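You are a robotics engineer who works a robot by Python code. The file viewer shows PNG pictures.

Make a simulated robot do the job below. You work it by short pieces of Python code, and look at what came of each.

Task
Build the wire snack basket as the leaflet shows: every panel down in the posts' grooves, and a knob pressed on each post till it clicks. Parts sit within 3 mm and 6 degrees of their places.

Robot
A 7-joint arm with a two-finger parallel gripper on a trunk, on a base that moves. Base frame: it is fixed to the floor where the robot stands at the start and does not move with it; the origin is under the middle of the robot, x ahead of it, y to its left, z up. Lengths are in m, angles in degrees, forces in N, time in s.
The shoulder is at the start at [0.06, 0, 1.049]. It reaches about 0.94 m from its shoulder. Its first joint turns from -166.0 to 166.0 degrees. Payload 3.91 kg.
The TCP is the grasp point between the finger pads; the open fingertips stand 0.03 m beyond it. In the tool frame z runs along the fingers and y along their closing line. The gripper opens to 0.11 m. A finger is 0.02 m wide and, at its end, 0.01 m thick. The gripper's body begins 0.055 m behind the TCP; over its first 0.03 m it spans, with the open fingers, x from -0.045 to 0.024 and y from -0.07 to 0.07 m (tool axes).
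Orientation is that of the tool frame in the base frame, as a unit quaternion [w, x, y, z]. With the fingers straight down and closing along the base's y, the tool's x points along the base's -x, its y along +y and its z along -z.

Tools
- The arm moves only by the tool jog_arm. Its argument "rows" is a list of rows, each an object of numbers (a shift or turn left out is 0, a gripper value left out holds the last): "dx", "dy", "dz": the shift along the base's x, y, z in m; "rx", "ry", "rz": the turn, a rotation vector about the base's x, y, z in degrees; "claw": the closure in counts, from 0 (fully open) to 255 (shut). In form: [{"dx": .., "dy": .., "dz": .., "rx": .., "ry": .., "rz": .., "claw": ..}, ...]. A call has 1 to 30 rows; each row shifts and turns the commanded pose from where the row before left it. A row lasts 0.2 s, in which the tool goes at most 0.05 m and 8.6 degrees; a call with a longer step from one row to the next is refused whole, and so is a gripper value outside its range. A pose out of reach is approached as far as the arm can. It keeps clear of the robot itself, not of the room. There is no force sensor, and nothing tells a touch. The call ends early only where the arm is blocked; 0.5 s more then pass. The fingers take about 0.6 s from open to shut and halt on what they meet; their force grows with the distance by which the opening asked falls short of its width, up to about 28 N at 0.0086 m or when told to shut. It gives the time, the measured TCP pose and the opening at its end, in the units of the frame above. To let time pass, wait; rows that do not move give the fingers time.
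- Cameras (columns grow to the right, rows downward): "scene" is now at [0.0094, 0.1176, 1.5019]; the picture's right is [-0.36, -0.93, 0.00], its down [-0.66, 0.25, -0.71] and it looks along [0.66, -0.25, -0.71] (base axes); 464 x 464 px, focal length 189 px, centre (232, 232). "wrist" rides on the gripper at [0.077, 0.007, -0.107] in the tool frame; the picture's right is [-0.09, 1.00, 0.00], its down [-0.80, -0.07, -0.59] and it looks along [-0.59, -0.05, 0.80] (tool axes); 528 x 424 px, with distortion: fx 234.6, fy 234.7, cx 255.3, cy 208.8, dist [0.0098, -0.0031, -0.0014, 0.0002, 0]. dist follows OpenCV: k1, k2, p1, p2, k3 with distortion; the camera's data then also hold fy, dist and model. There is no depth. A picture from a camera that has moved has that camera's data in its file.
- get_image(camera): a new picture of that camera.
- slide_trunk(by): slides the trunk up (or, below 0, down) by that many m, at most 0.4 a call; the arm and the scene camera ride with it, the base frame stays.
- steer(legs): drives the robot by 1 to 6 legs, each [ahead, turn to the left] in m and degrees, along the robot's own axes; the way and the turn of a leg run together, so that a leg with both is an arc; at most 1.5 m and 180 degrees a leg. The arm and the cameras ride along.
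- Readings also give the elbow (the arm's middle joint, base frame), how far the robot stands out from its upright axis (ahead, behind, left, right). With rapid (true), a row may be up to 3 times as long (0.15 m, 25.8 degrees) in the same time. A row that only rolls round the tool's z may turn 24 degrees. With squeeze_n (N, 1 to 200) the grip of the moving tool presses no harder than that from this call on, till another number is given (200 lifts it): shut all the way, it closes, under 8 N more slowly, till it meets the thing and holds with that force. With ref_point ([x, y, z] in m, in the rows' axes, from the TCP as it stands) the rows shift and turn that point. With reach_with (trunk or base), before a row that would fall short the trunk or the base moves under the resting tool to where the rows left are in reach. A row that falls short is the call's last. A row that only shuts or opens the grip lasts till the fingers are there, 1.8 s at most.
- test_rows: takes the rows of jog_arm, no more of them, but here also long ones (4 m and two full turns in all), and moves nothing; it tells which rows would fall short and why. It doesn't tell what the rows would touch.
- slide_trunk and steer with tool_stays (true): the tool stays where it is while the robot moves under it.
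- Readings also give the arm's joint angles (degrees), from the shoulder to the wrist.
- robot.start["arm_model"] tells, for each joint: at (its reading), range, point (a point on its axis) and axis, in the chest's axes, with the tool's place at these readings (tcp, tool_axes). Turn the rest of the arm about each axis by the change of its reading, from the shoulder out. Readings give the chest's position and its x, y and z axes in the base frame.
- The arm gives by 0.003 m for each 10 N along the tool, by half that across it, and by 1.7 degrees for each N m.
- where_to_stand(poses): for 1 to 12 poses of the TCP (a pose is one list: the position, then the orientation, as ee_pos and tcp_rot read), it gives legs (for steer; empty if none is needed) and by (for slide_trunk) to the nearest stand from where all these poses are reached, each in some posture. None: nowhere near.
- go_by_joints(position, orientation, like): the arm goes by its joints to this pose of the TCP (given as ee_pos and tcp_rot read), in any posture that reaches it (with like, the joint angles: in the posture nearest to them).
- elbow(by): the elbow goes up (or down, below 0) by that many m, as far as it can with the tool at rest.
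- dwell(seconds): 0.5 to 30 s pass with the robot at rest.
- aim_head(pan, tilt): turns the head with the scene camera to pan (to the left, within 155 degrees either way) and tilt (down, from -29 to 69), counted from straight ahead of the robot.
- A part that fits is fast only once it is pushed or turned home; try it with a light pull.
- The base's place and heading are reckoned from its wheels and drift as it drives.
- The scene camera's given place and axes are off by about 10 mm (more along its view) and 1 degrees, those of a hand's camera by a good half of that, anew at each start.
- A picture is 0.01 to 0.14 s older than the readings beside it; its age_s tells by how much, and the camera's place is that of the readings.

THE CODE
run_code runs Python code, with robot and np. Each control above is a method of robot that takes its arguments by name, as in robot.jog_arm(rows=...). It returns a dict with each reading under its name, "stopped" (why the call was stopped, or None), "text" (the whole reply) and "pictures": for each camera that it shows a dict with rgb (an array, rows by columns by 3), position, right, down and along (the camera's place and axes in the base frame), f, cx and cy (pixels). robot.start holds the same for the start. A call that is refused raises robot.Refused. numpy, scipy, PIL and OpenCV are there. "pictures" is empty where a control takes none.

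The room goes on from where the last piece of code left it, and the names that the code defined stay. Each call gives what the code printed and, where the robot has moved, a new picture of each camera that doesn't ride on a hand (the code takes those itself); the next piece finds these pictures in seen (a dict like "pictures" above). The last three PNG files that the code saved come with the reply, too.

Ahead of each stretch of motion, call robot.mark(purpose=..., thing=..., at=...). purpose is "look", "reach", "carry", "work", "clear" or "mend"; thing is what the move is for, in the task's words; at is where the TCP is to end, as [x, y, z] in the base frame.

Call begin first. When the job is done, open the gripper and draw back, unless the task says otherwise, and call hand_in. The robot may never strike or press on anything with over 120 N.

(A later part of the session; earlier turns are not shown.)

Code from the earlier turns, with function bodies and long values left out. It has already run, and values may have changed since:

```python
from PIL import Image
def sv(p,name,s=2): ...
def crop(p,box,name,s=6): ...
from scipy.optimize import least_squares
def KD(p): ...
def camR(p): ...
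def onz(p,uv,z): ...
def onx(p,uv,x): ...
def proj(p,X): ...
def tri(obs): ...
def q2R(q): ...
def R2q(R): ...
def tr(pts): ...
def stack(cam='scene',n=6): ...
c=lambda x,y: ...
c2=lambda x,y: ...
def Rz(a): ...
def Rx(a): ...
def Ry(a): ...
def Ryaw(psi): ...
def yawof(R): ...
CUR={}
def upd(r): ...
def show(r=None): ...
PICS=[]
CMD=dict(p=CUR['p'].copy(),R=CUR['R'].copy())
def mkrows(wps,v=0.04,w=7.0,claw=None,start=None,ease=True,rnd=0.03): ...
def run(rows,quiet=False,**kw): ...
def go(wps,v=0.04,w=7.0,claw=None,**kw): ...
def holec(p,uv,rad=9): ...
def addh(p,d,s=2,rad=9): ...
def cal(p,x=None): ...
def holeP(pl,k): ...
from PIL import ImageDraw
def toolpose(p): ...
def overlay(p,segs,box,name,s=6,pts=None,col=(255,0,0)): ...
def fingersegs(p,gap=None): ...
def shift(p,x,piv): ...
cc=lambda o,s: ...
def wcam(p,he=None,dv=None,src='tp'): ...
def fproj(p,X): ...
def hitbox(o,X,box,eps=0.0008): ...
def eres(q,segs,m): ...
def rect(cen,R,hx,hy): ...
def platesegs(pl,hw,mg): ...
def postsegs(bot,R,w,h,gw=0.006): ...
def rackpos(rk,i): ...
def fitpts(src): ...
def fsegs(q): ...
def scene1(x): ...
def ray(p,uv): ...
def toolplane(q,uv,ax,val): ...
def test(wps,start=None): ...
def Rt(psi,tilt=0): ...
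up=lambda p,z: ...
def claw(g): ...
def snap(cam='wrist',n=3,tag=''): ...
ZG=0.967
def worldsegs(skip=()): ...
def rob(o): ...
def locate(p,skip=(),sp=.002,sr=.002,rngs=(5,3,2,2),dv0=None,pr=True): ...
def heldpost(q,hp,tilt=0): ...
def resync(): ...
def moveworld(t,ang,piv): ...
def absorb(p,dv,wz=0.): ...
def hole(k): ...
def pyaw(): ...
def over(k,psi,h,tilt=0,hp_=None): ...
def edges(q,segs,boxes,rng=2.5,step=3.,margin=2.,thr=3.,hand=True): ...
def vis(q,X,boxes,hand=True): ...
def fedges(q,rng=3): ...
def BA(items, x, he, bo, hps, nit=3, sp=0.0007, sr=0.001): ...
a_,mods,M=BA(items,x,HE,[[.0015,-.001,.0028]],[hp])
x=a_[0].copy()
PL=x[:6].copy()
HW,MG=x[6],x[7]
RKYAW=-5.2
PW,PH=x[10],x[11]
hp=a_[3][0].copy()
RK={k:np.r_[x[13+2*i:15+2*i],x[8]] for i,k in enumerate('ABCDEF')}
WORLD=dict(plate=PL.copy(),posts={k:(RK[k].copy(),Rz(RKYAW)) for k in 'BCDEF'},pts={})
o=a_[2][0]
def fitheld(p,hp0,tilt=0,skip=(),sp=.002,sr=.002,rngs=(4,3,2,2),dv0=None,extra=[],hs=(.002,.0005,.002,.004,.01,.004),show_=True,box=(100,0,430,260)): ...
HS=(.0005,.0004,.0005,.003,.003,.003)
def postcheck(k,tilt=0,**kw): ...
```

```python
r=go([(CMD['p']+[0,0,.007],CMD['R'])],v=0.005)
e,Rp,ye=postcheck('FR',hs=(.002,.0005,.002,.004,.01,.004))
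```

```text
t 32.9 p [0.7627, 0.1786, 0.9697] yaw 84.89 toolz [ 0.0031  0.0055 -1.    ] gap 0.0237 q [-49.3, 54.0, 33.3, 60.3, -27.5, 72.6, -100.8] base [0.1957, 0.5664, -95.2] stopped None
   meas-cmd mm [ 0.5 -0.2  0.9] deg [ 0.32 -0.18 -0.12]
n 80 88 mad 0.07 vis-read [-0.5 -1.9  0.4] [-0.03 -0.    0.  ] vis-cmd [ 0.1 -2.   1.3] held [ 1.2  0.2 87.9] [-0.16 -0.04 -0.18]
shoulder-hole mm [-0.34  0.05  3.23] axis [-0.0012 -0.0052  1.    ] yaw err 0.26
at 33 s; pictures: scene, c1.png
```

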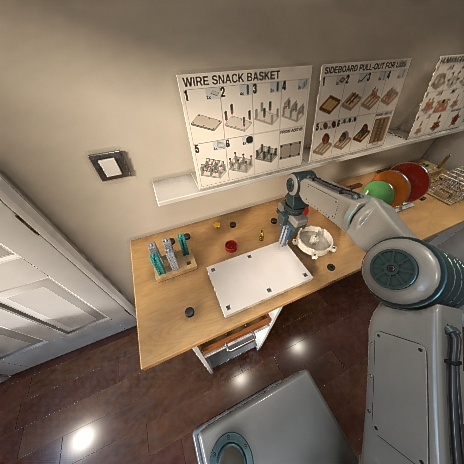

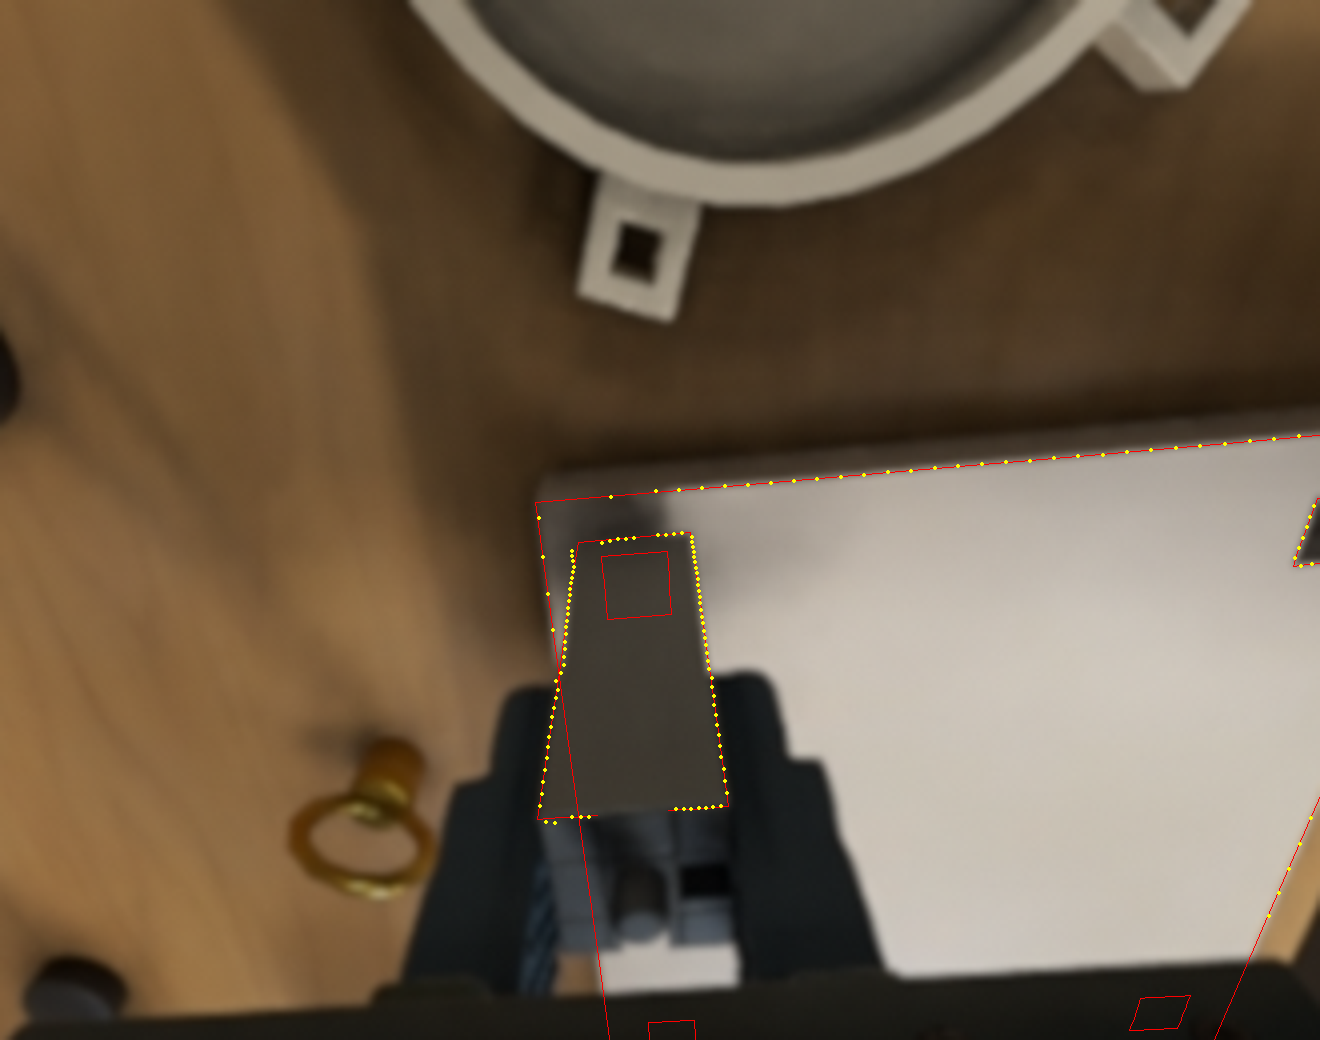

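```python
r=go([(CMD['p']+[0,0,-.0135],CMD['R'])],v=0.005)
e,Rp,ye=postcheck('FR',hs=(.002,.0005,.002,.004,.01,.004),show_=False)
r=go([(CMD['p']+[0,0,.013],CMD['R'])],v=0.006)
e,Rp,ye=postcheck('FR',hs=(.002,.0005,.002,.004,.01,.004))
```

```text
t 33.9 p [0.7639, 0.1797, 0.9675] yaw 84.89 toolz [ 0.0043  0.0012 -1.    ] gap 0.0237 q [-49.5, 54.4, 33.1, 60.3, -27.7, 72.2, -100.6] base [0.1957, 0.5665, -95.2] stopped None
   meas-cmd mm [ 1.7  0.9 12.2] deg [ 0.07 -0.25 -0.12]
n 81 84 mad 0.07 vis-read [-1.7 -2.3 -0.8] [-0.01 -0.01  0.08] vis-cmd [ 0.  -1.4 11.4] held [ 1.5  0.2 88.2] [-0.16  0.21 -0.12]
shoulder-hole mm [-0.3   0.05 -0.58] axis [-0.0019  0.0031  1.    ] yaw err 0.16
t 35.0 p [0.762, 0.1787, 0.9695] yaw 84.89 toolz [ 0.003   0.0027 -1.    ] gap 0.0237 q [-49.4, 53.9, 33.2, 60.6, -27.5, 72.3, -100.7] base [0.1957, 0.5664, -95.2] stopped None
   meas-cmd mm [-0.2 -0.1  1.2] deg [ 0.15 -0.17 -0.12]
n 80 85 mad 0.06 vis-read [ 0.3 -1.4 -1.4] [-0.02 -0.02  0.03] vis-cmd [ 0.1 -1.4 -0.2] held [ 1.3  0.2 87.8] [-0.14 -0.05 -0.14]
shoulder-hole mm [-0.23  0.3   1.34] axis [-0.0019 -0.0023  1.    ] yaw err 0.19
at 35 s; pictures: scene, c1.png
```

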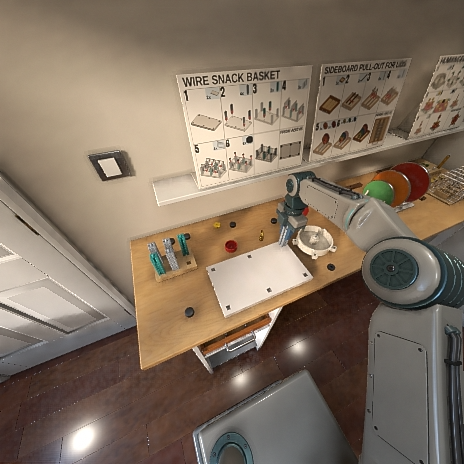

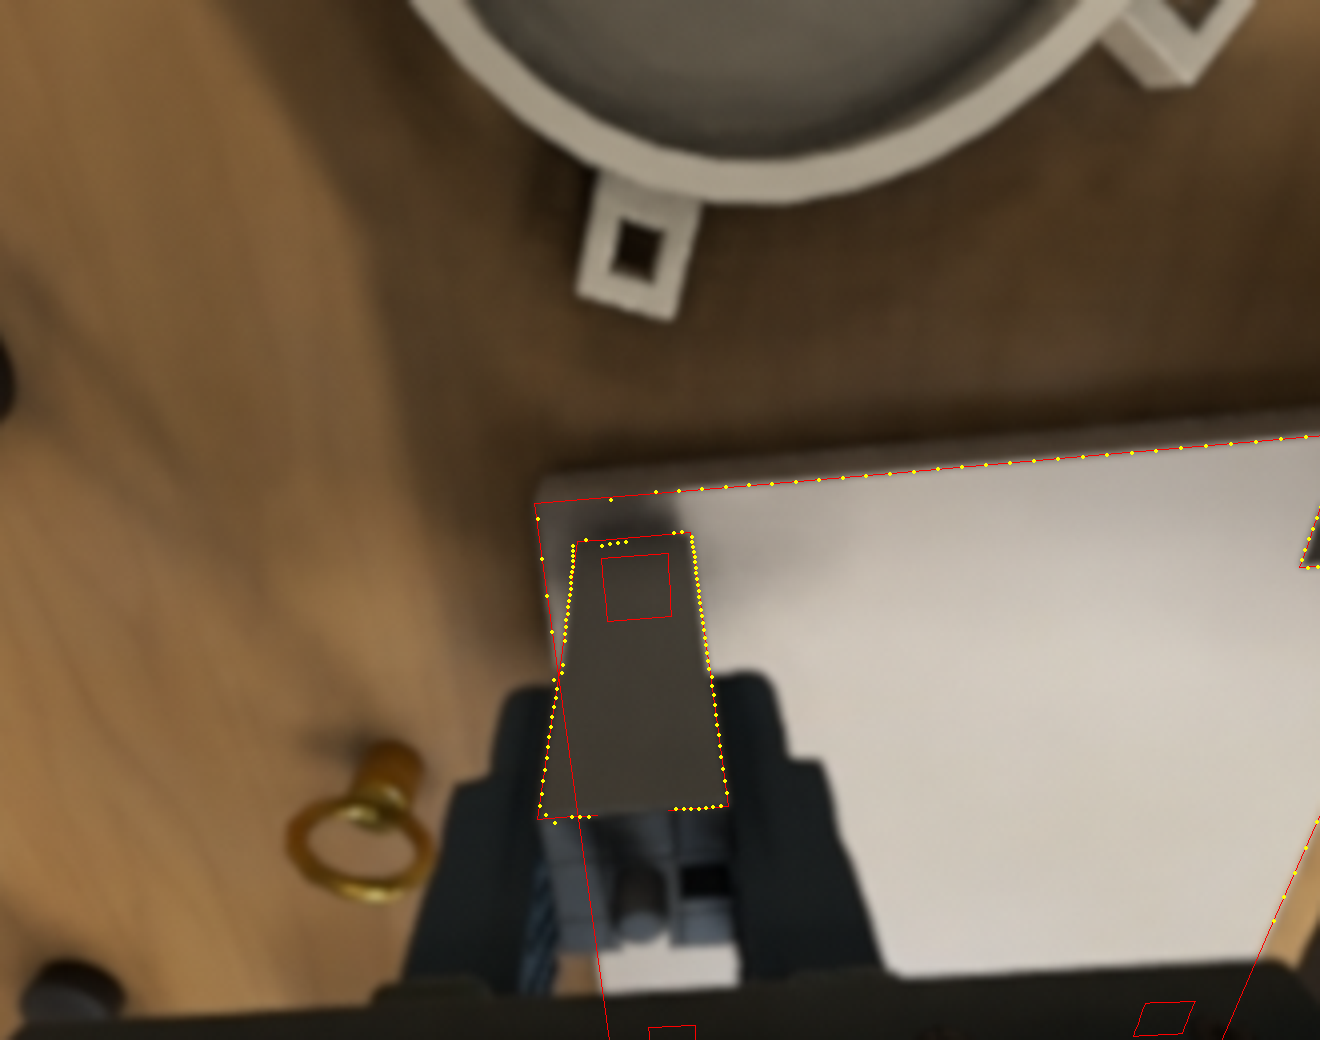

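```python
r=go([(CMD['p']+[0,0,-.0035],CMD['R'])],v=0.005,quiet=True)
robot.mark(purpose='clear',thing='grey corner post',at=(CMD['p']+[0,0,.07]).tolist())
r=run([dict(claw=claw(0.04))],quiet=True)
WORLD['posts']['FR']=(hole('FR'),Rz(pyaw()))
def rack(k): return WORLD['posts'][k][0]
def rkyaw():
    R=[v[1] for k,v in WORLD['posts'].items() if len(k)==1][0]; return np.degrees(np.arctan2(R[1,0],R[0,0]))
robot.mark(purpose='reach',thing='grey corner post',at=up(rack('B'),ZG).tolist())
Rg=Rt(rkyaw()+90)
r=go([(up(CMD['p'],1.0),CMD['R']),(up(CMD['p'],1.035)+[0,.003,0],CMD['R']),(np.array([.83,.52,1.04]),Rg),(up(rack('B'),1.03)+[-.003,-.005,0],Rg),(up(rack('B'),1.022),Rg)],v=0.035)
p=snap(); q,S,m=locate(p); overlay(q,S+fsegs(q),(100,0,430,260),'c1.png',4,pts=m[2]); print(q['T']-rack('B'))
```

```text
t 40.3 p [0.8629, 0.595, 1.0227] yaw 84.49 toolz [-0.0001 -0.0028 -1.    ] gap 0.0397 q [-89.8, 55.8, 33.8, 46.9, -27.8, 83.1, -65.6] base [0.1957, 0.5664, -95.2] stopped None
   meas-cmd mm [-1.8  1.3  0.7] deg [-0.16  0.01 -0.17]
n 264 mad px 0.25 vis-read mm [ 1.  -1.4 -0.3] deg [ 0.2  -0.06 -0.2 ] vis-cmd [-0.8 -0.1  0.4] sd [0.11 0.12 0.19 1.15 1.17 1.07]
[-0.0008 -0.0001  0.1438]
at 40 s; pictures: scene, c1.png
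```

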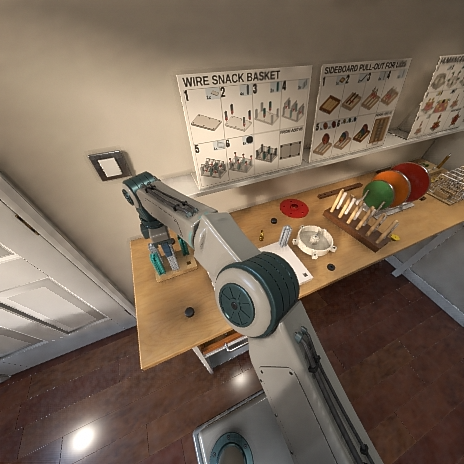

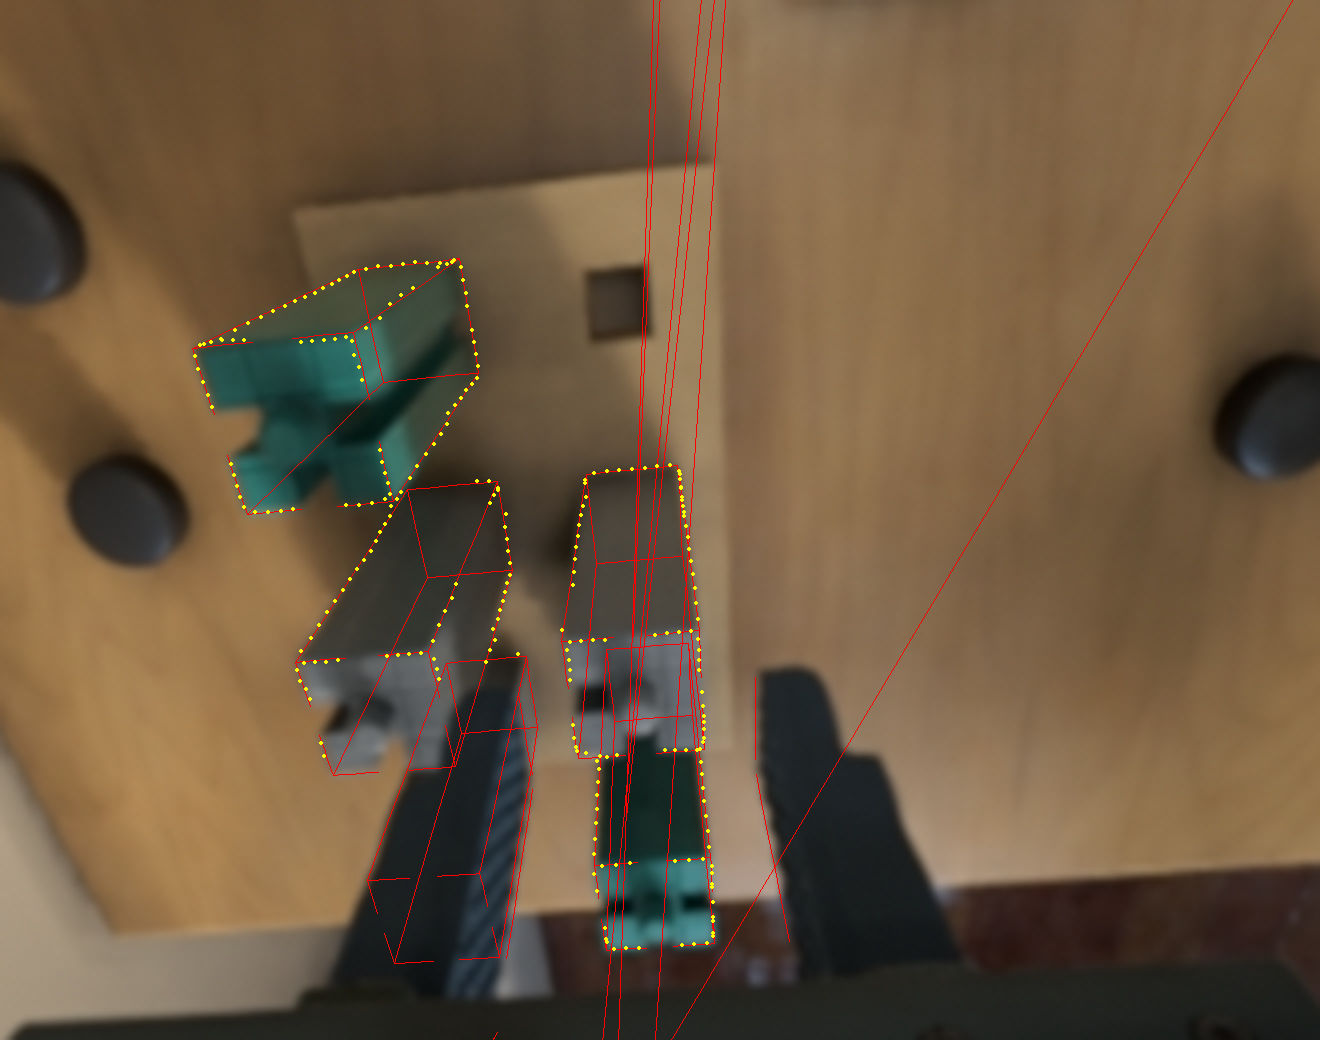

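```python
def overlay(p,segs,box,name,s=6,pts=None,col=(255,0,0)):
    im=Image.fromarray(p['rgb']).crop(box); im=im.resize((im.width*s,im.height*s),Image.BICUBIC); d=ImageDraw.Draw(im)
    f=lambda uv:((uv[0]-box[0]+.5)*s,(uv[1]-box[1]+.5)*s)
    for A,B in segs:
        X=np.linspace(A,B,8); Y=(X-p['position'])@np.array([p['right'],p['down'],p['along']]).T
        X=X[(Y[:,2]>0.02)&(np.hypot(Y[:,0],Y[:,1])<2*Y[:,2])]
        if len(X)>1: d.line([f(u) for u in fproj(p,X)],fill=col,width=1)
    if pts is not None:
        for u in pts:
            x_,y_=f(u); d.ellipse([x_-1.5,y_-1.5,x_+1.5,y_+1.5],fill=(255,255,0))
    im.save(name)
r=go([(up(CMD['p'],ZG)+[.0005,0,0],CMD['R'])],v=0.018,quiet=True)
r=run([dict(claw=255)])
p=snap(); hp0=np.array([0,0,ZG-rack('B')[2],0,0,0]); q,hp,b_,R=fitheld(p,hp0,skip='B',show_=False); print((b_-rack('B'))*1000)
assert 0.021<CUR['gap']<0.026
del WORLD['posts']['B']
P,R=over('FL',-90,0.026)
robot.mark(purpose='carry',thing='grey corner post',at=(P-[0,0,.026]).tolist())
c0=CMD['p'].copy()
r=run(mkrows([(c0+[0,0,.03],CMD['R'])],v=0.012,ease=False)+mkrows([(c0+[-.025,-.02,.05],Rt(70)),(np.array([.81,.52,1.017]),Rt(-10)),(P+[0,0,.012],Rt(pyaw()-85)),(P,R)],v=0.02,w=8.3,start=(c0+[0,0,.03],CMD['R'])))
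e,Rp,ye=postcheck('FL',hs=(.001,.0005,.001,.004,.005,.004))
```

```text
t 42.2 p [0.8644, 0.5939, 0.9695] yaw 84.49 toolz [-0.0001 -0.0028 -1.    ] gap 0.0236 q [-88.9, 58.0, 33.0, 52.1, -28.5, 76.3, -64.3] base [0.1957, 0.5665, -95.2] stopped None
   meas-cmd mm [-0.8  0.2  2.5] deg [-0.16  0.01 -0.17]
n 195 91 mad 0.30 vis-read [ 0.6 -1.2 -1.2] [ 0.07 -0.12 -0.05] vis-cmd [-0.2 -1.   1.3] held [-0.9  0.2 89.9] [-0.16  0.09 -0.07]
[ 0.4276 -0.221  -0.1964]
t 47.9 p [0.79, 0.4757, 0.9968] yaw -95.03 toolz [-0.0027  0.003  -1.    ] gap 0.0236 q [-93.3, 38.9, -2.2, 77.1, 1.6, 64.2, 90.9] base [0.1957, 0.5665, -95.2] stopped None
   meas-cmd mm [0.9 0.1 1.9] deg [0.17 0.15 0.06]
n 184 87 mad 0.25 vis-read [ 0.2  0.9 -0.3] [ 0.08  0.09 -0.09] vis-cmd [1.1 1.  1.6] held [-1.2  0.1 90.6] [-0.24  0.15 -0.09]
shoulder-hole mm [ 0.63  1.12 26.91] axis [-0.0002 -0.0061  1.    ] yaw err 0.07
at 48 s; pictures: scene, c1.png
```

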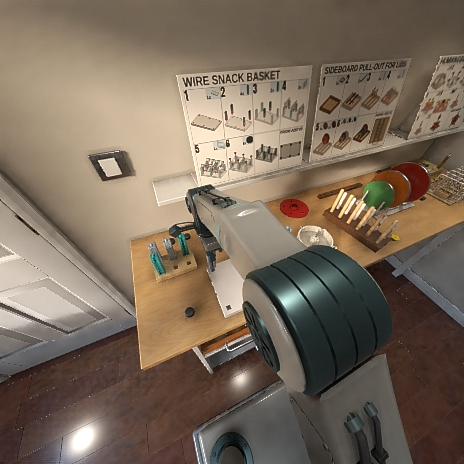

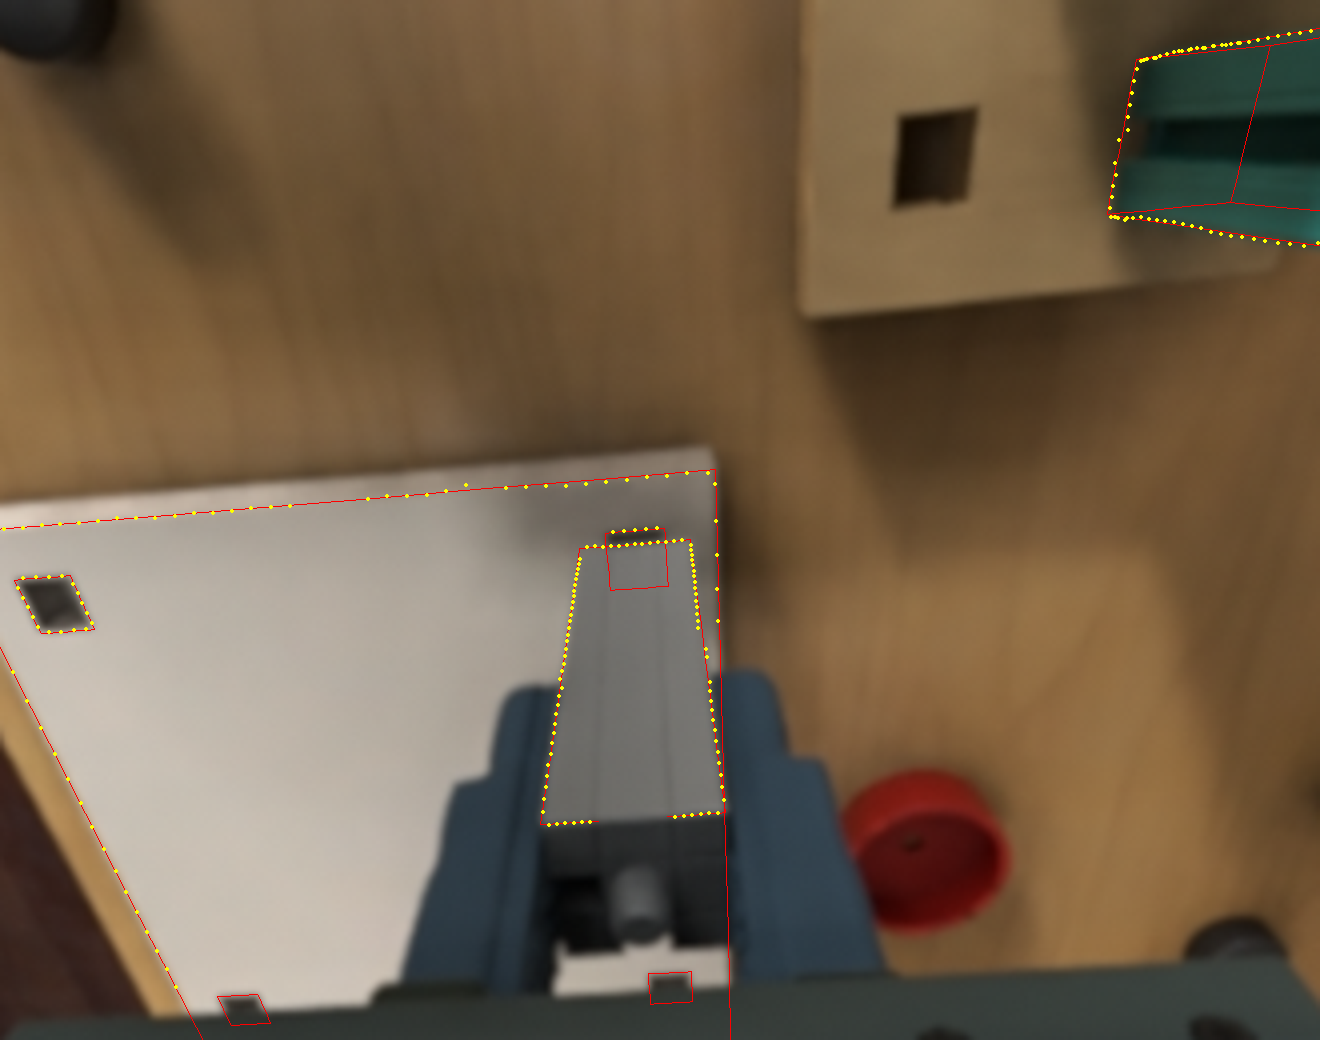

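```python
def insertpost(k,e,tilt=0):
    c0=CMD['p'].copy(); lag0=CUR['p'][2]-CMD['p'][2]; d=np.array([-e[0],-e[1],0])
    r=go([(c0+d+[0,0,-.004],CMD['R']),(c0+d+[0,0,-e[2]+.009],CMD['R'])],v=0.006)
    e2,Rp,ye=postcheck(k,tilt,hs=(.002,.0005,.002,.004,.01,.004),show_=False)
    if e2[2]>.0115 or CUR['p'][2]-CMD['p'][2]-lag0>.003: print('JAM?'); return False
    robot.mark(purpose='work',thing='post',at=(CMD['p']-[0,0,e2[2]]).tolist())
    r=go([(CMD['p']+[-.5*e2[0],-.5*e2[1],-e2[2]-.002],CMD['R'])],v=0.006)
    e3,Rp,ye=postcheck(k,tilt,hs=(.002,.0005,.002,.004,.01,.004))
    if e3[2]>.0015: print('NOT SEATED'); return False
    robot.mark(purpose='clear',thing='post',at=(CMD['p']+[0,0,.07]).tolist())
    r=run([dict(claw=claw(0.04))],quiet=True)
    WORLD['posts'][k]=(hole(k),Rz(pyaw())); return True
ok=insertpost('FL',e); print(ok)
```

```text
t 49.1 p [0.7886, 0.4743, 0.9796] yaw -94.94 toolz [-0.0014  0.0015 -1.    ] gap 0.0236 q [-93.2, 39.7, -2.1, 78.7, 1.5, 61.7, 90.7] base [0.1957, 0.5665, -95.2] stopped None
   meas-cmd mm [ 0.1 -0.2  2.6] deg [0.08 0.08 0.15]
n 162 91 mad 0.25 vis-read [ 0.4  1.  -0.7] [ 0.18  0.14 -0.05] vis-cmd [0.5 0.8 1.9] held [-1.3  0.  90.6] [-0.19  0.1  -0.09]
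shoulder-hole mm [-0.72 -0.33  9.28] axis [ 0.0009 -0.0053  1.    ] yaw err 0.21
t 49.8 p [0.7897, 0.4752, 0.9677] yaw -94.94 toolz [-0.0042  0.0016 -1.    ] gap 0.0236 q [-93.2, 40.6, -2.1, 79.0, 1.6, 60.7, 90.7] base [0.1957, 0.5665, -95.2] stopped None
   meas-cmd mm [0.9 0.5 1.9] deg [0.09 0.24 0.15]
n 147 91 mad 0.18 vis-read [0.1 0.2 0.8] [ 0.03  0.17 -0.03] vis-cmd [1.  0.7 2.7] held [-1.6  0.  90.3] [-0.2  -0.14 -0.09]
shoulder-hole mm [-0.27 -0.61 -0.87] axis [0.0049 0.     1.    ] yaw err 0.22
True
at 50 s; pictures: scene, c1.png
```

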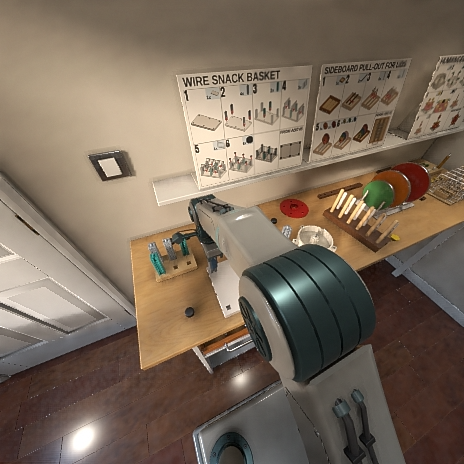

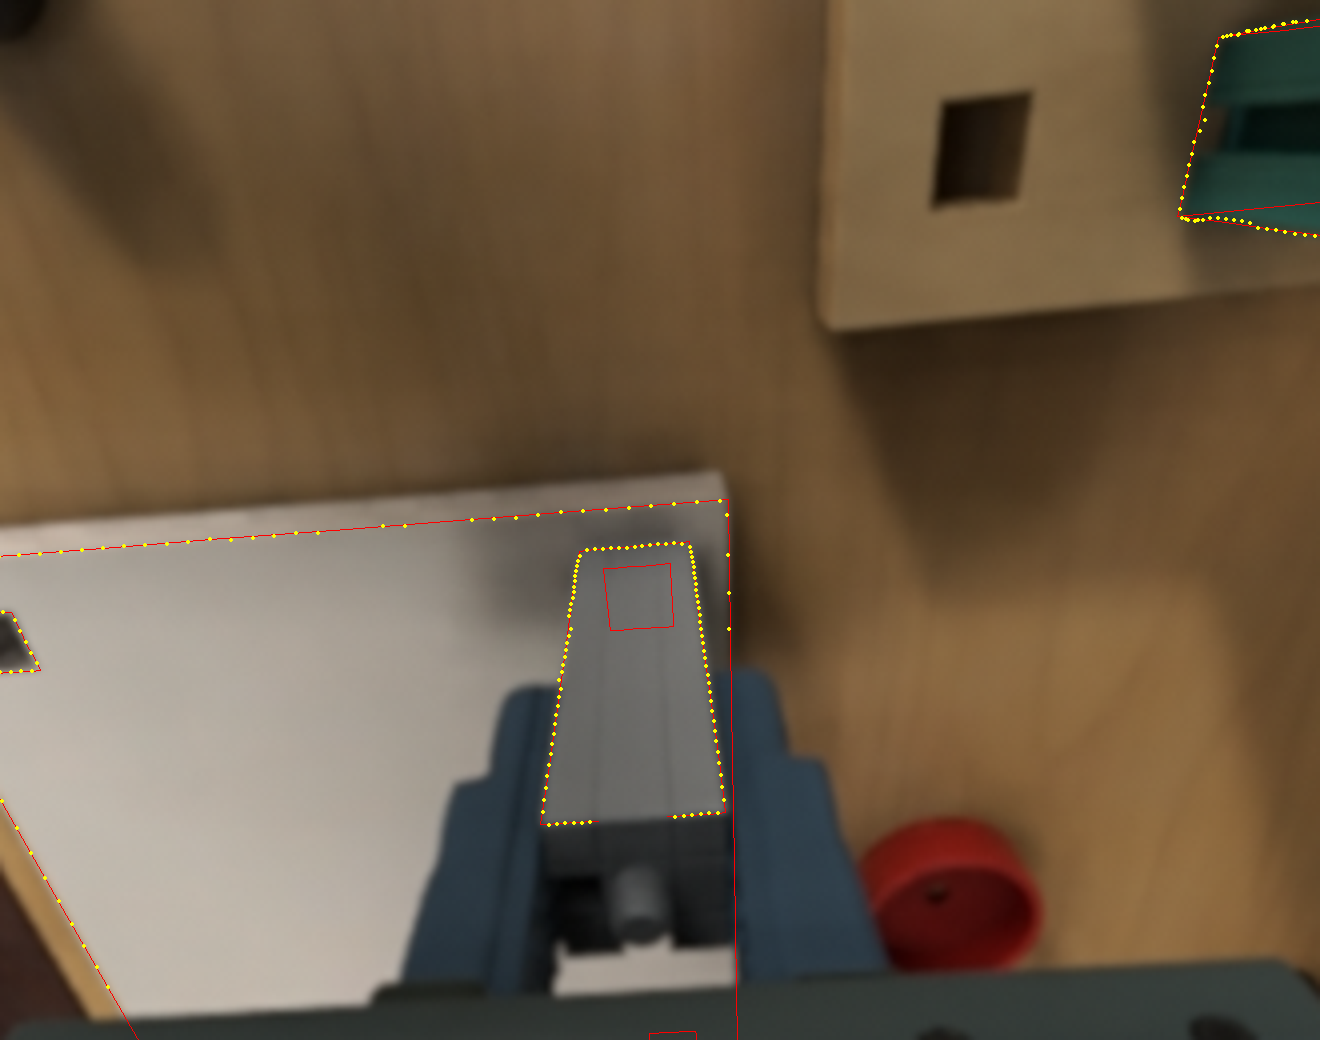

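```python
CMD['p']=CMD['p']+[0,0,.0015]
TI=15
robot.mark(purpose='reach',thing='grey corner post',at=up(rack('E'),ZG).tolist())
Rg=Rt(rkyaw(),TI)
wp=[(up(CMD['p'],1.025),CMD['R']),(np.array([.83,.53,1.04]),Rt(-50,5)),(up(rack('E'),1.03)+[-.012,0,0],Rg),(up(rack('E'),1.022),Rg)]
test(wp+[(up(rack('E'),ZG),Rg)])
r=go(wp,v=0.025,w=8.3)
p=snap(); q,S,m=locate(p); overlay(q,S+fsegs(q),(100,0,430,260),'c1.png',4,pts=m[2]); print(q['T']-rack('E'))
```

```text
every row is in reach
t 54.0 p [0.9132, 0.5897, 1.0235] yaw -5.28 toolz [ 0.2606 -0.03   -0.965 ] gap 0.0398 q [-96.4, 52.8, 15.2, 49.3, -17.9, 64.9, 20.2] base [0.1957, 0.5665, -95.2] stopped None
   meas-cmd mm [1.  0.7 1.5] deg [-0.34 -0.17 -0.02]
n 397 mad px 0.38 vis-read mm [-1.7 -0.7 -1.1] deg [ 0.03 -0.12 -0.13] vis-cmd [-0.8 -0.   0.4] sd [0.11 0.08 0.13 0.9  1.03 0.94]
[-0.0008 -0.      0.1439]
at 54 s; pictures: scene, c1.png
```

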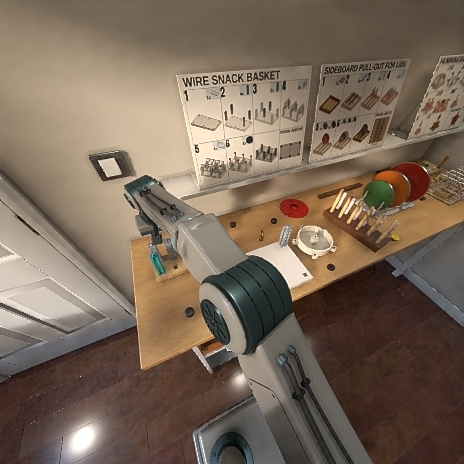

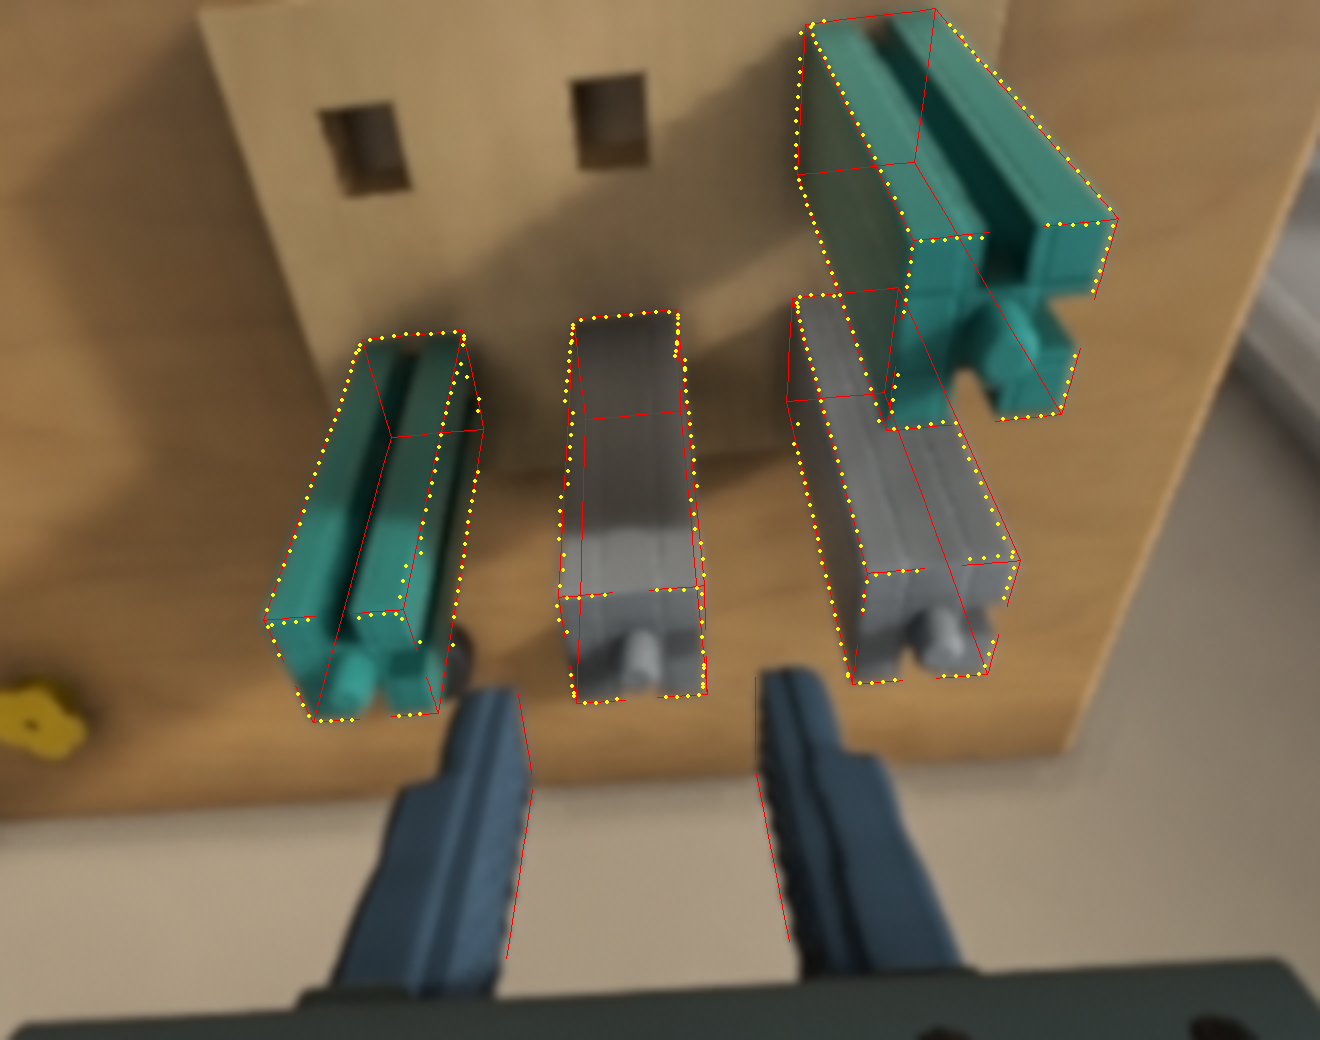

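```python
def grabpost(k,q,tilt):
    global hp
    d=rack(k)-q['T']; d[2]=ZG-q['T'][2]
    r=go([(CMD['p']+d*[1,1,.25],CMD['R']),(CMD['p']+d,CMD['R'])],v=0.018,quiet=True)
    r=run([dict(claw=255)]); assert 0.021<CUR['gap']<0.026
    p=snap(); hp0=np.r_[Rt(0,tilt).T@np.array([0,0,rack(k)[2]-ZG]),0,0,0]; q,hp,b_,R=fitheld(p,hp0,tilt,skip=[k],show_=False); print('in rack',(b_-rack(k))*1000)
    del WORLD['posts'][k]
def liftgo(h,wps,v=0.035,w=8.3):
    c0=CMD['p']+[0,0,h]
    return run(mkrows([(c0,CMD['R'])],v=0.012,ease=False)+mkrows(wps,v=v,w=w,start=(c0,CMD['R'])))
ry=rkyaw(); ux=Rz(ry)@np.array([1,0,0]); uy=Rz(ry)@np.array([0,1,0])
grabpost('E',q,TI)
P,R=over('NR',0,0.026,TI)
robot.mark(purpose='carry',thing='grey corner post',at=(P-[0,0,.026]).tolist())
c0=CMD['p'].copy()
r=liftgo(.03,[(c0-ux*.10+[0,0,.06],CMD['R']),(np.array([.735,.535,1.035]),R),(np.array([.705,.46,1.035]),R),(P+[.004,.012,.012],R),(P,R)])
e,Rp,ye=postcheck('NR',TI,hs=(.001,.0005,.001,.004,.005,.004))
```

```text
t 56.2 p [0.9137, 0.5893, 0.9677] yaw -5.38 toolz [ 0.2605 -0.0322 -0.9649] gap 0.0236 q [-96.2, 54.9, 14.5, 54.3, -18.6, 57.9, 21.6] base [0.1957, 0.5665, -95.2] stopped None
   meas-cmd mm [0.7 0.3 1.1] deg [-0.44 -0.17 -0.15]
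n 399 105 mad 0.35 vis-read [-1.3  0.  -1. ] [ 0.08 -0.14 -0.12] vis-cmd [-0.6  0.3  0.2] held [23.1  0.1 85.1] [0.04 0.32 0.01]
in rack [ 0.3282 -0.1027 -0.0079]
t 61.0 p [0.6146, 0.1888, 0.9936] yaw -5.41 toolz [ 0.2568 -0.0281 -0.966 ] gap 0.0238 q [-42.2, 24.5, 16.0, 105.2, 2.4, 38.5, -35.2] base [0.1957, 0.5665, -95.2] stopped None
   meas-cmd mm [ 1.6 -0.3  0.4] deg [-0.2   0.05 -0.37]
n 195 94 mad 0.16 vis-read [-2.9  0.4 -1.4] [-0.09 -0.07 -0.17] vis-cmd [-1.3  0.2 -0.9] held [22.8 -0.4 86. ] [ 0.32  0.58 -0.08]
shoulder-hole mm [-0.7  -0.9  24.22] axis [0.0098 0.011  0.9999] yaw err -0.57
at 61 s; pictures: scene, c1.png
```

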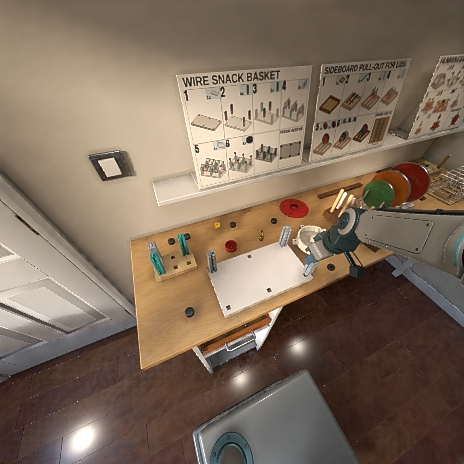

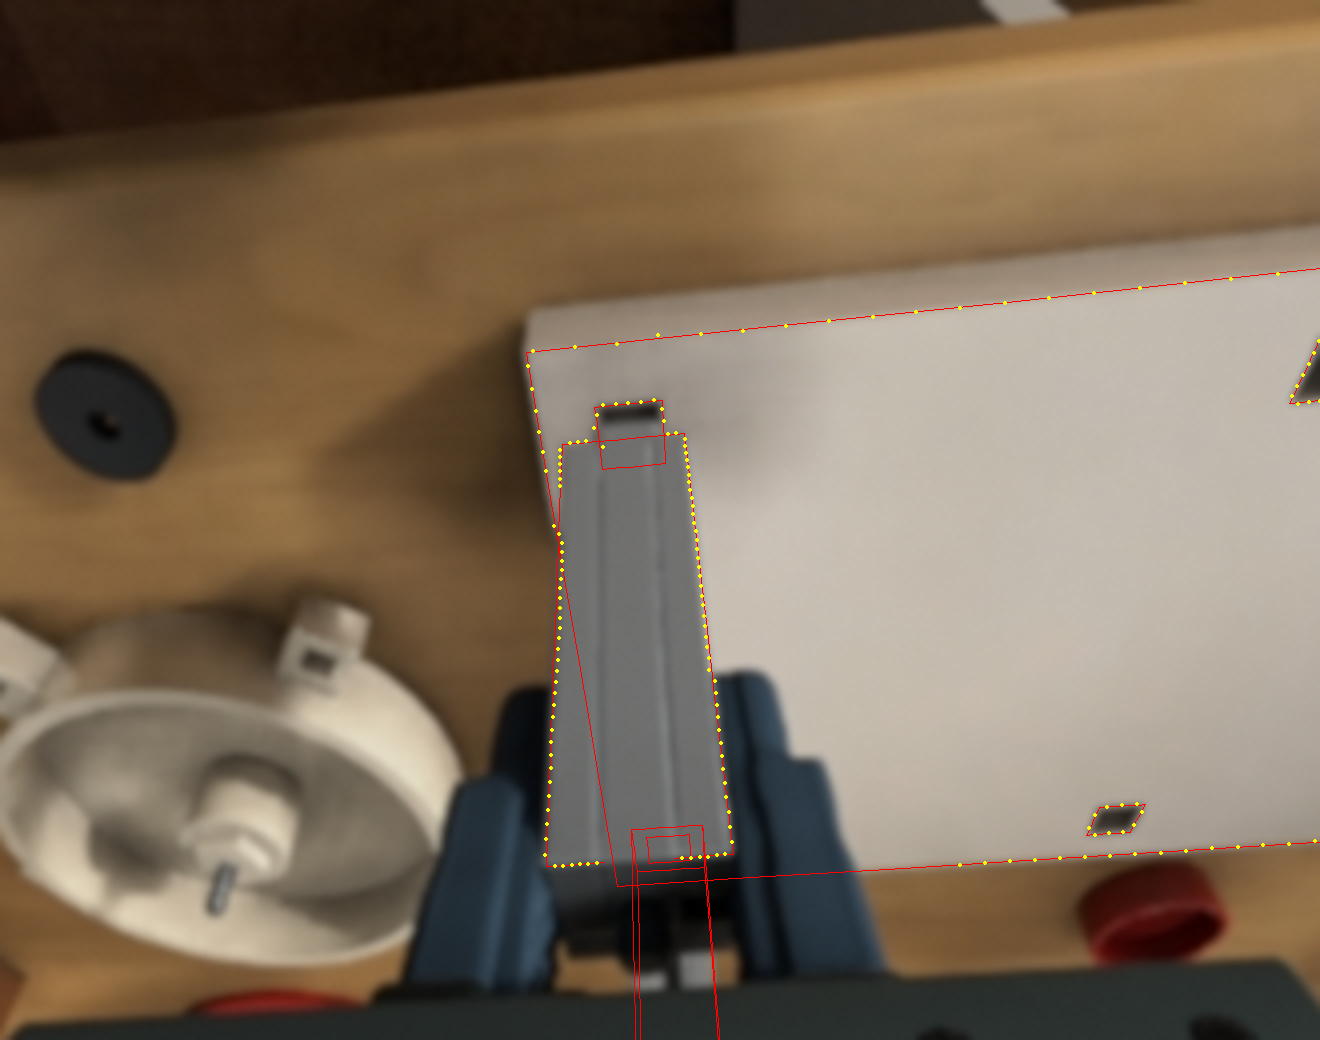

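```python
def insertpost(k,e,tilt=0,ye=0.):
    c0=CMD['p'].copy(); lag0=CUR['p'][2]-CMD['p'][2]; d=np.array([-e[0],-e[1],0]); R=Rz(-ye)@CMD['R']
    r=go([(c0+d+[0,0,-.003],R),(c0+d+[0,0,-e[2]+.009],R)],v=0.006)
    e2,Rp,ye=postcheck(k,tilt,hs=(.002,.0005,.002,.004,.01,.004),show_=False)
    if e2[2]>.0115 or CUR['p'][2]-CMD['p'][2]-lag0>.003: print('JAM?'); return False
    robot.mark(purpose='work',thing='post',at=(CMD['p']-[0,0,e2[2]]).tolist())
    r=go([(CMD['p']+[-.5*e2[0],-.5*e2[1],-e2[2]-.003],CMD['R'])],v=0.006)
    e3,Rp,ye=postcheck(k,tilt,hs=(.002,.0005,.002,.004,.01,.004))
    if e3[2]>.0015: print('NOT SEATED'); return False
    robot.mark(purpose='clear',thing='post',at=(CMD['p']+[0,0,.07]).tolist())
    r=run([dict(claw=claw(0.04))],quiet=True)
    WORLD['posts'][k]=(hole(k),Rz(pyaw())); return True
ok=insertpost('NR',e,TI,-.4); print(ok)
if ok:
    robot.mark(purpose='reach',thing='grey corner post',at=up(rack('F'),ZG).tolist())
    Rg=Rt(rkyaw(),TI)
    wp=[(up(CMD['p'],1.025),CMD['R']),(up(CMD['p'],1.042)+[.015,.025,0],CMD['R']),(up(rack('F'),1.04)+[-.02,-.02,0],Rg),(up(rack('F'),1.028),Rg),(up(rack('F'),1.022),Rg)]
    test(wp+[(up(rack('F'),ZG),Rg)])
    r=go(wp,v=0.04,w=8.3)
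    p=snap(); q,S,m=locate(p); overlay(q,S+fsegs(q),(100,0,430,260),'c2.png',4,pts=m[2]); print(q['T']-rack('F'))
```

```text
t 62.0 p [0.6139, 0.1902, 0.9827] yaw -4.94 toolz [ 0.2589 -0.0271 -0.9655] gap 0.0238 q [-42.2, 25.4, 16.0, 105.7, 2.1, 37.1, -35.5] base [0.1957, 0.5665, -95.2] stopped None
   meas-cmd mm [0.2 0.2 4.7] deg [-0.27 -0.06 -0.32]
n 185 100 mad 0.14 vis-read [-2.4 -0.3 -0.5] [-0.08 -0.13 -0.15] vis-cmd [-2.2 -0.   4.3] held [22.4 -0.1 87.1] [ 0.1   0.89 -0.02]
shoulder-hole mm [-0.08 -0.08 13.26] axis [0.0138 0.0078 0.9999] yaw err -0.07
JAM?
False
at 62 s; pictures: scene
```

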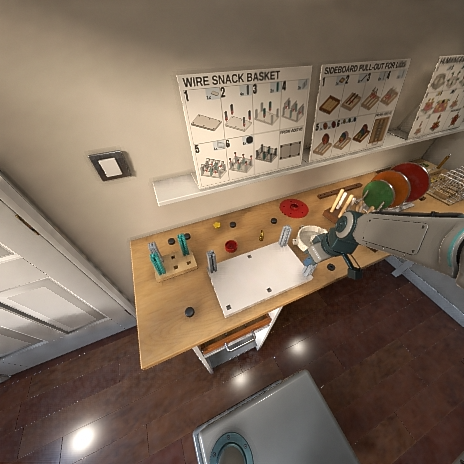

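```python
pj=PICS[-1]; pa=PICS[-2]
im=np.concatenate([pa['rgb'][75:135,225:290],pj['rgb'][75:135,225:290]],1); crop(im,(0,0,130,60),'c1.png',11)
for pp in (pa,pj):
    q=wcam(pp,dv=pp['dv']); print(q['T'],fproj(q,np.array([s[0] for s in rect(hole('NR'),Rz(pyaw()),HW/2,HW/2)])).round(1))
overlay(q,worldsegs()[0],(215,70,300,140),'c2.png',14)
```

```text
[0.6117 0.1892 0.9922] [[248.2 101.3]
 [265.   99.6]
 [266.  115.4]
 [250.1 116.9]]
[0.6115 0.1899 0.9822] [[247.5 107.3]
 [264.8 105.8]
 [265.7 121.7]
 [249.3 123.1]]
at 62 s; pictures: c1.png, c2.png
```

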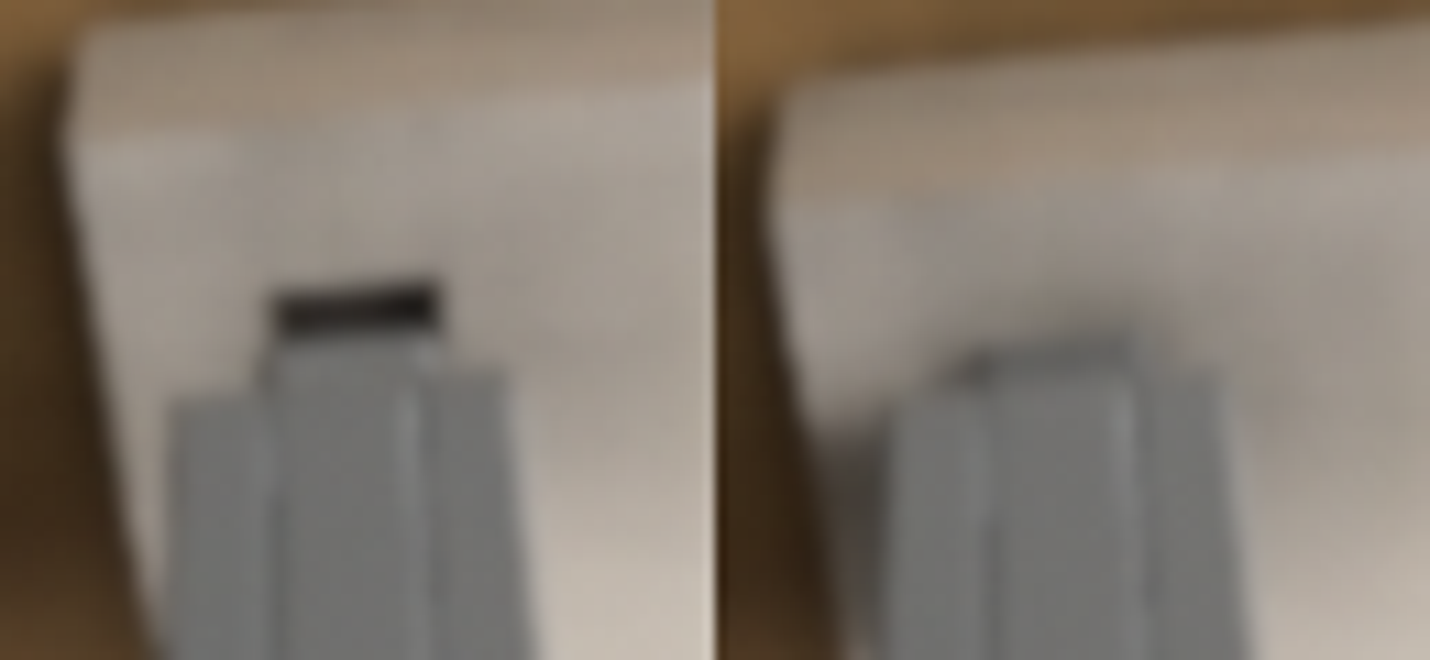

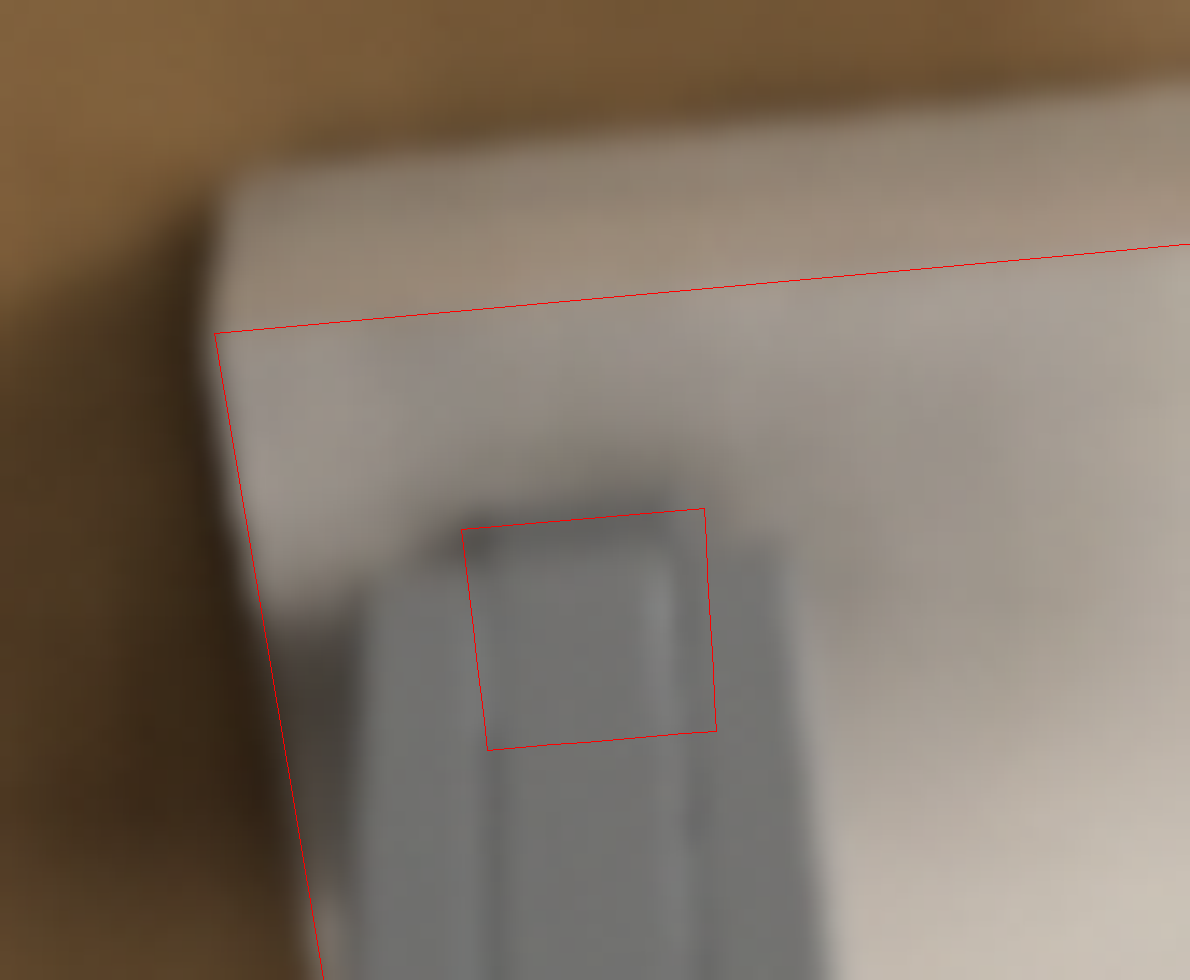

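```python
for pp in (pa,pj):
    q=wcam(pp,dv=pp['dv']); b_,R=heldpost(q,hp,TI); print((b_-hole('NR'))*1000,R[:,2])
    for L in (.014,.016):
        tip=b_-R[:,2]*L; print(L,fproj(q,np.array([s[0] for s in rect(tip,R,.0065,.0065)])).round(1).tolist())
g=pa['rgb'].astype(float).mean(2); print(g[96:114,257].round()); g=pj['rgb'].astype(float).mean(2); print(g[96:114,257].round()); print(pa['rgb'][106,243:271].mean(1).round()); print(pj['rgb'][107,243:271].mean(1).round())
```

```text
[-1.2657 -0.3675 25.0652] [0.0048 0.0063 1.    ]
0.014 [[248.3, 107.3], [263.9, 105.9], [264.7, 120.2], [249.9, 121.5]]
0.016 [[248.3, 106.0], [263.8, 104.6], [264.6, 118.9], [249.9, 120.2]]
[-1.3279  0.2238 15.0625] [0.0038 0.0074 1.    ]
0.014 [[248.3, 107.3], [263.9, 105.9], [264.7, 120.2], [249.9, 121.5]]
0.016 [[248.3, 106.0], [263.8, 104.6], [264.6, 118.9], [249.9, 120.2]]
[144. 143. 142. 135. 114.  80.  49.  41.  52.  77.  99. 109. 111. 112. 111. 111. 111. 111.]
[139. 138. 136. 134. 130. 126. 121. 116. 112. 105.  98.  96.  99. 106. 111. 113. 114. 113.]
[144. 142. 140. 137. 132. 119. 101.  90.  88.  91.  93.  95.  96.  99.  99. 100. 101. 101. 102. 108. 115. 116. 118. 128. 135. 138. 140. 141.]
[125. 119. 113. 107.  99.  91.  88.  93.  96.  98.  97.  97.  97.  96.  96.  98.  99.  99.  99. 104. 112. 115. 117. 120. 125. 129. 131. 133.]
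at 62 s; pictures: none, as the robot has not moved
```

```python
robot.mark(purpose='mend',thing='grey corner post',at=(CUR['p']+[.0016,0,-.015]).tolist())
c0=CMD['p'].copy(); d=np.array([.0014,-.0002,0])
r=run(mkrows([(c0+[0,0,.0065],CMD['R'])],v=.007,ease=False)+mkrows([(c0+d+[0,0,.0065],CMD['R'])],start=(c0+[0,0,.0065],CMD['R']))+mkrows([(c0+d+[0,0,-.001],CMD['R'])],v=.004,start=(c0+d+[0,0,.0065],CMD['R'])))
HT=(.0002,.0003,.0002,.001,.001,.002)
e,Rp,ye=postcheck('NR',TI,hs=HT,box=(180,40,340,200))
```

```text
t 63.1 p [0.6155, 0.1886, 0.9774] yaw -4.83 toolz [ 0.2588 -0.0249 -0.9656] gap 0.0238 q [-42.2, 26.0, 16.1, 105.8, 2.0, 36.5, -35.6] base [0.1957, 0.5665, -95.2] stopped None
   meas-cmd mm [ 0.4 -1.2  0.4] deg [-0.17 -0.05 -0.18]
n 175 99 mad 0.15 vis-read [-2.2  0.9 -0.1] [-0.14 -0.01 -0.23] vis-cmd [-1.8 -0.3  0.4] held [22.9  0.1 85.3] [ 0.06  0.32 -0.02]
shoulder-hole mm [ 0.6  -0.16 10.02] axis [0.005  0.0065 1.    ] yaw err -0.04
at 63 s; pictures: scene, c1.png
```

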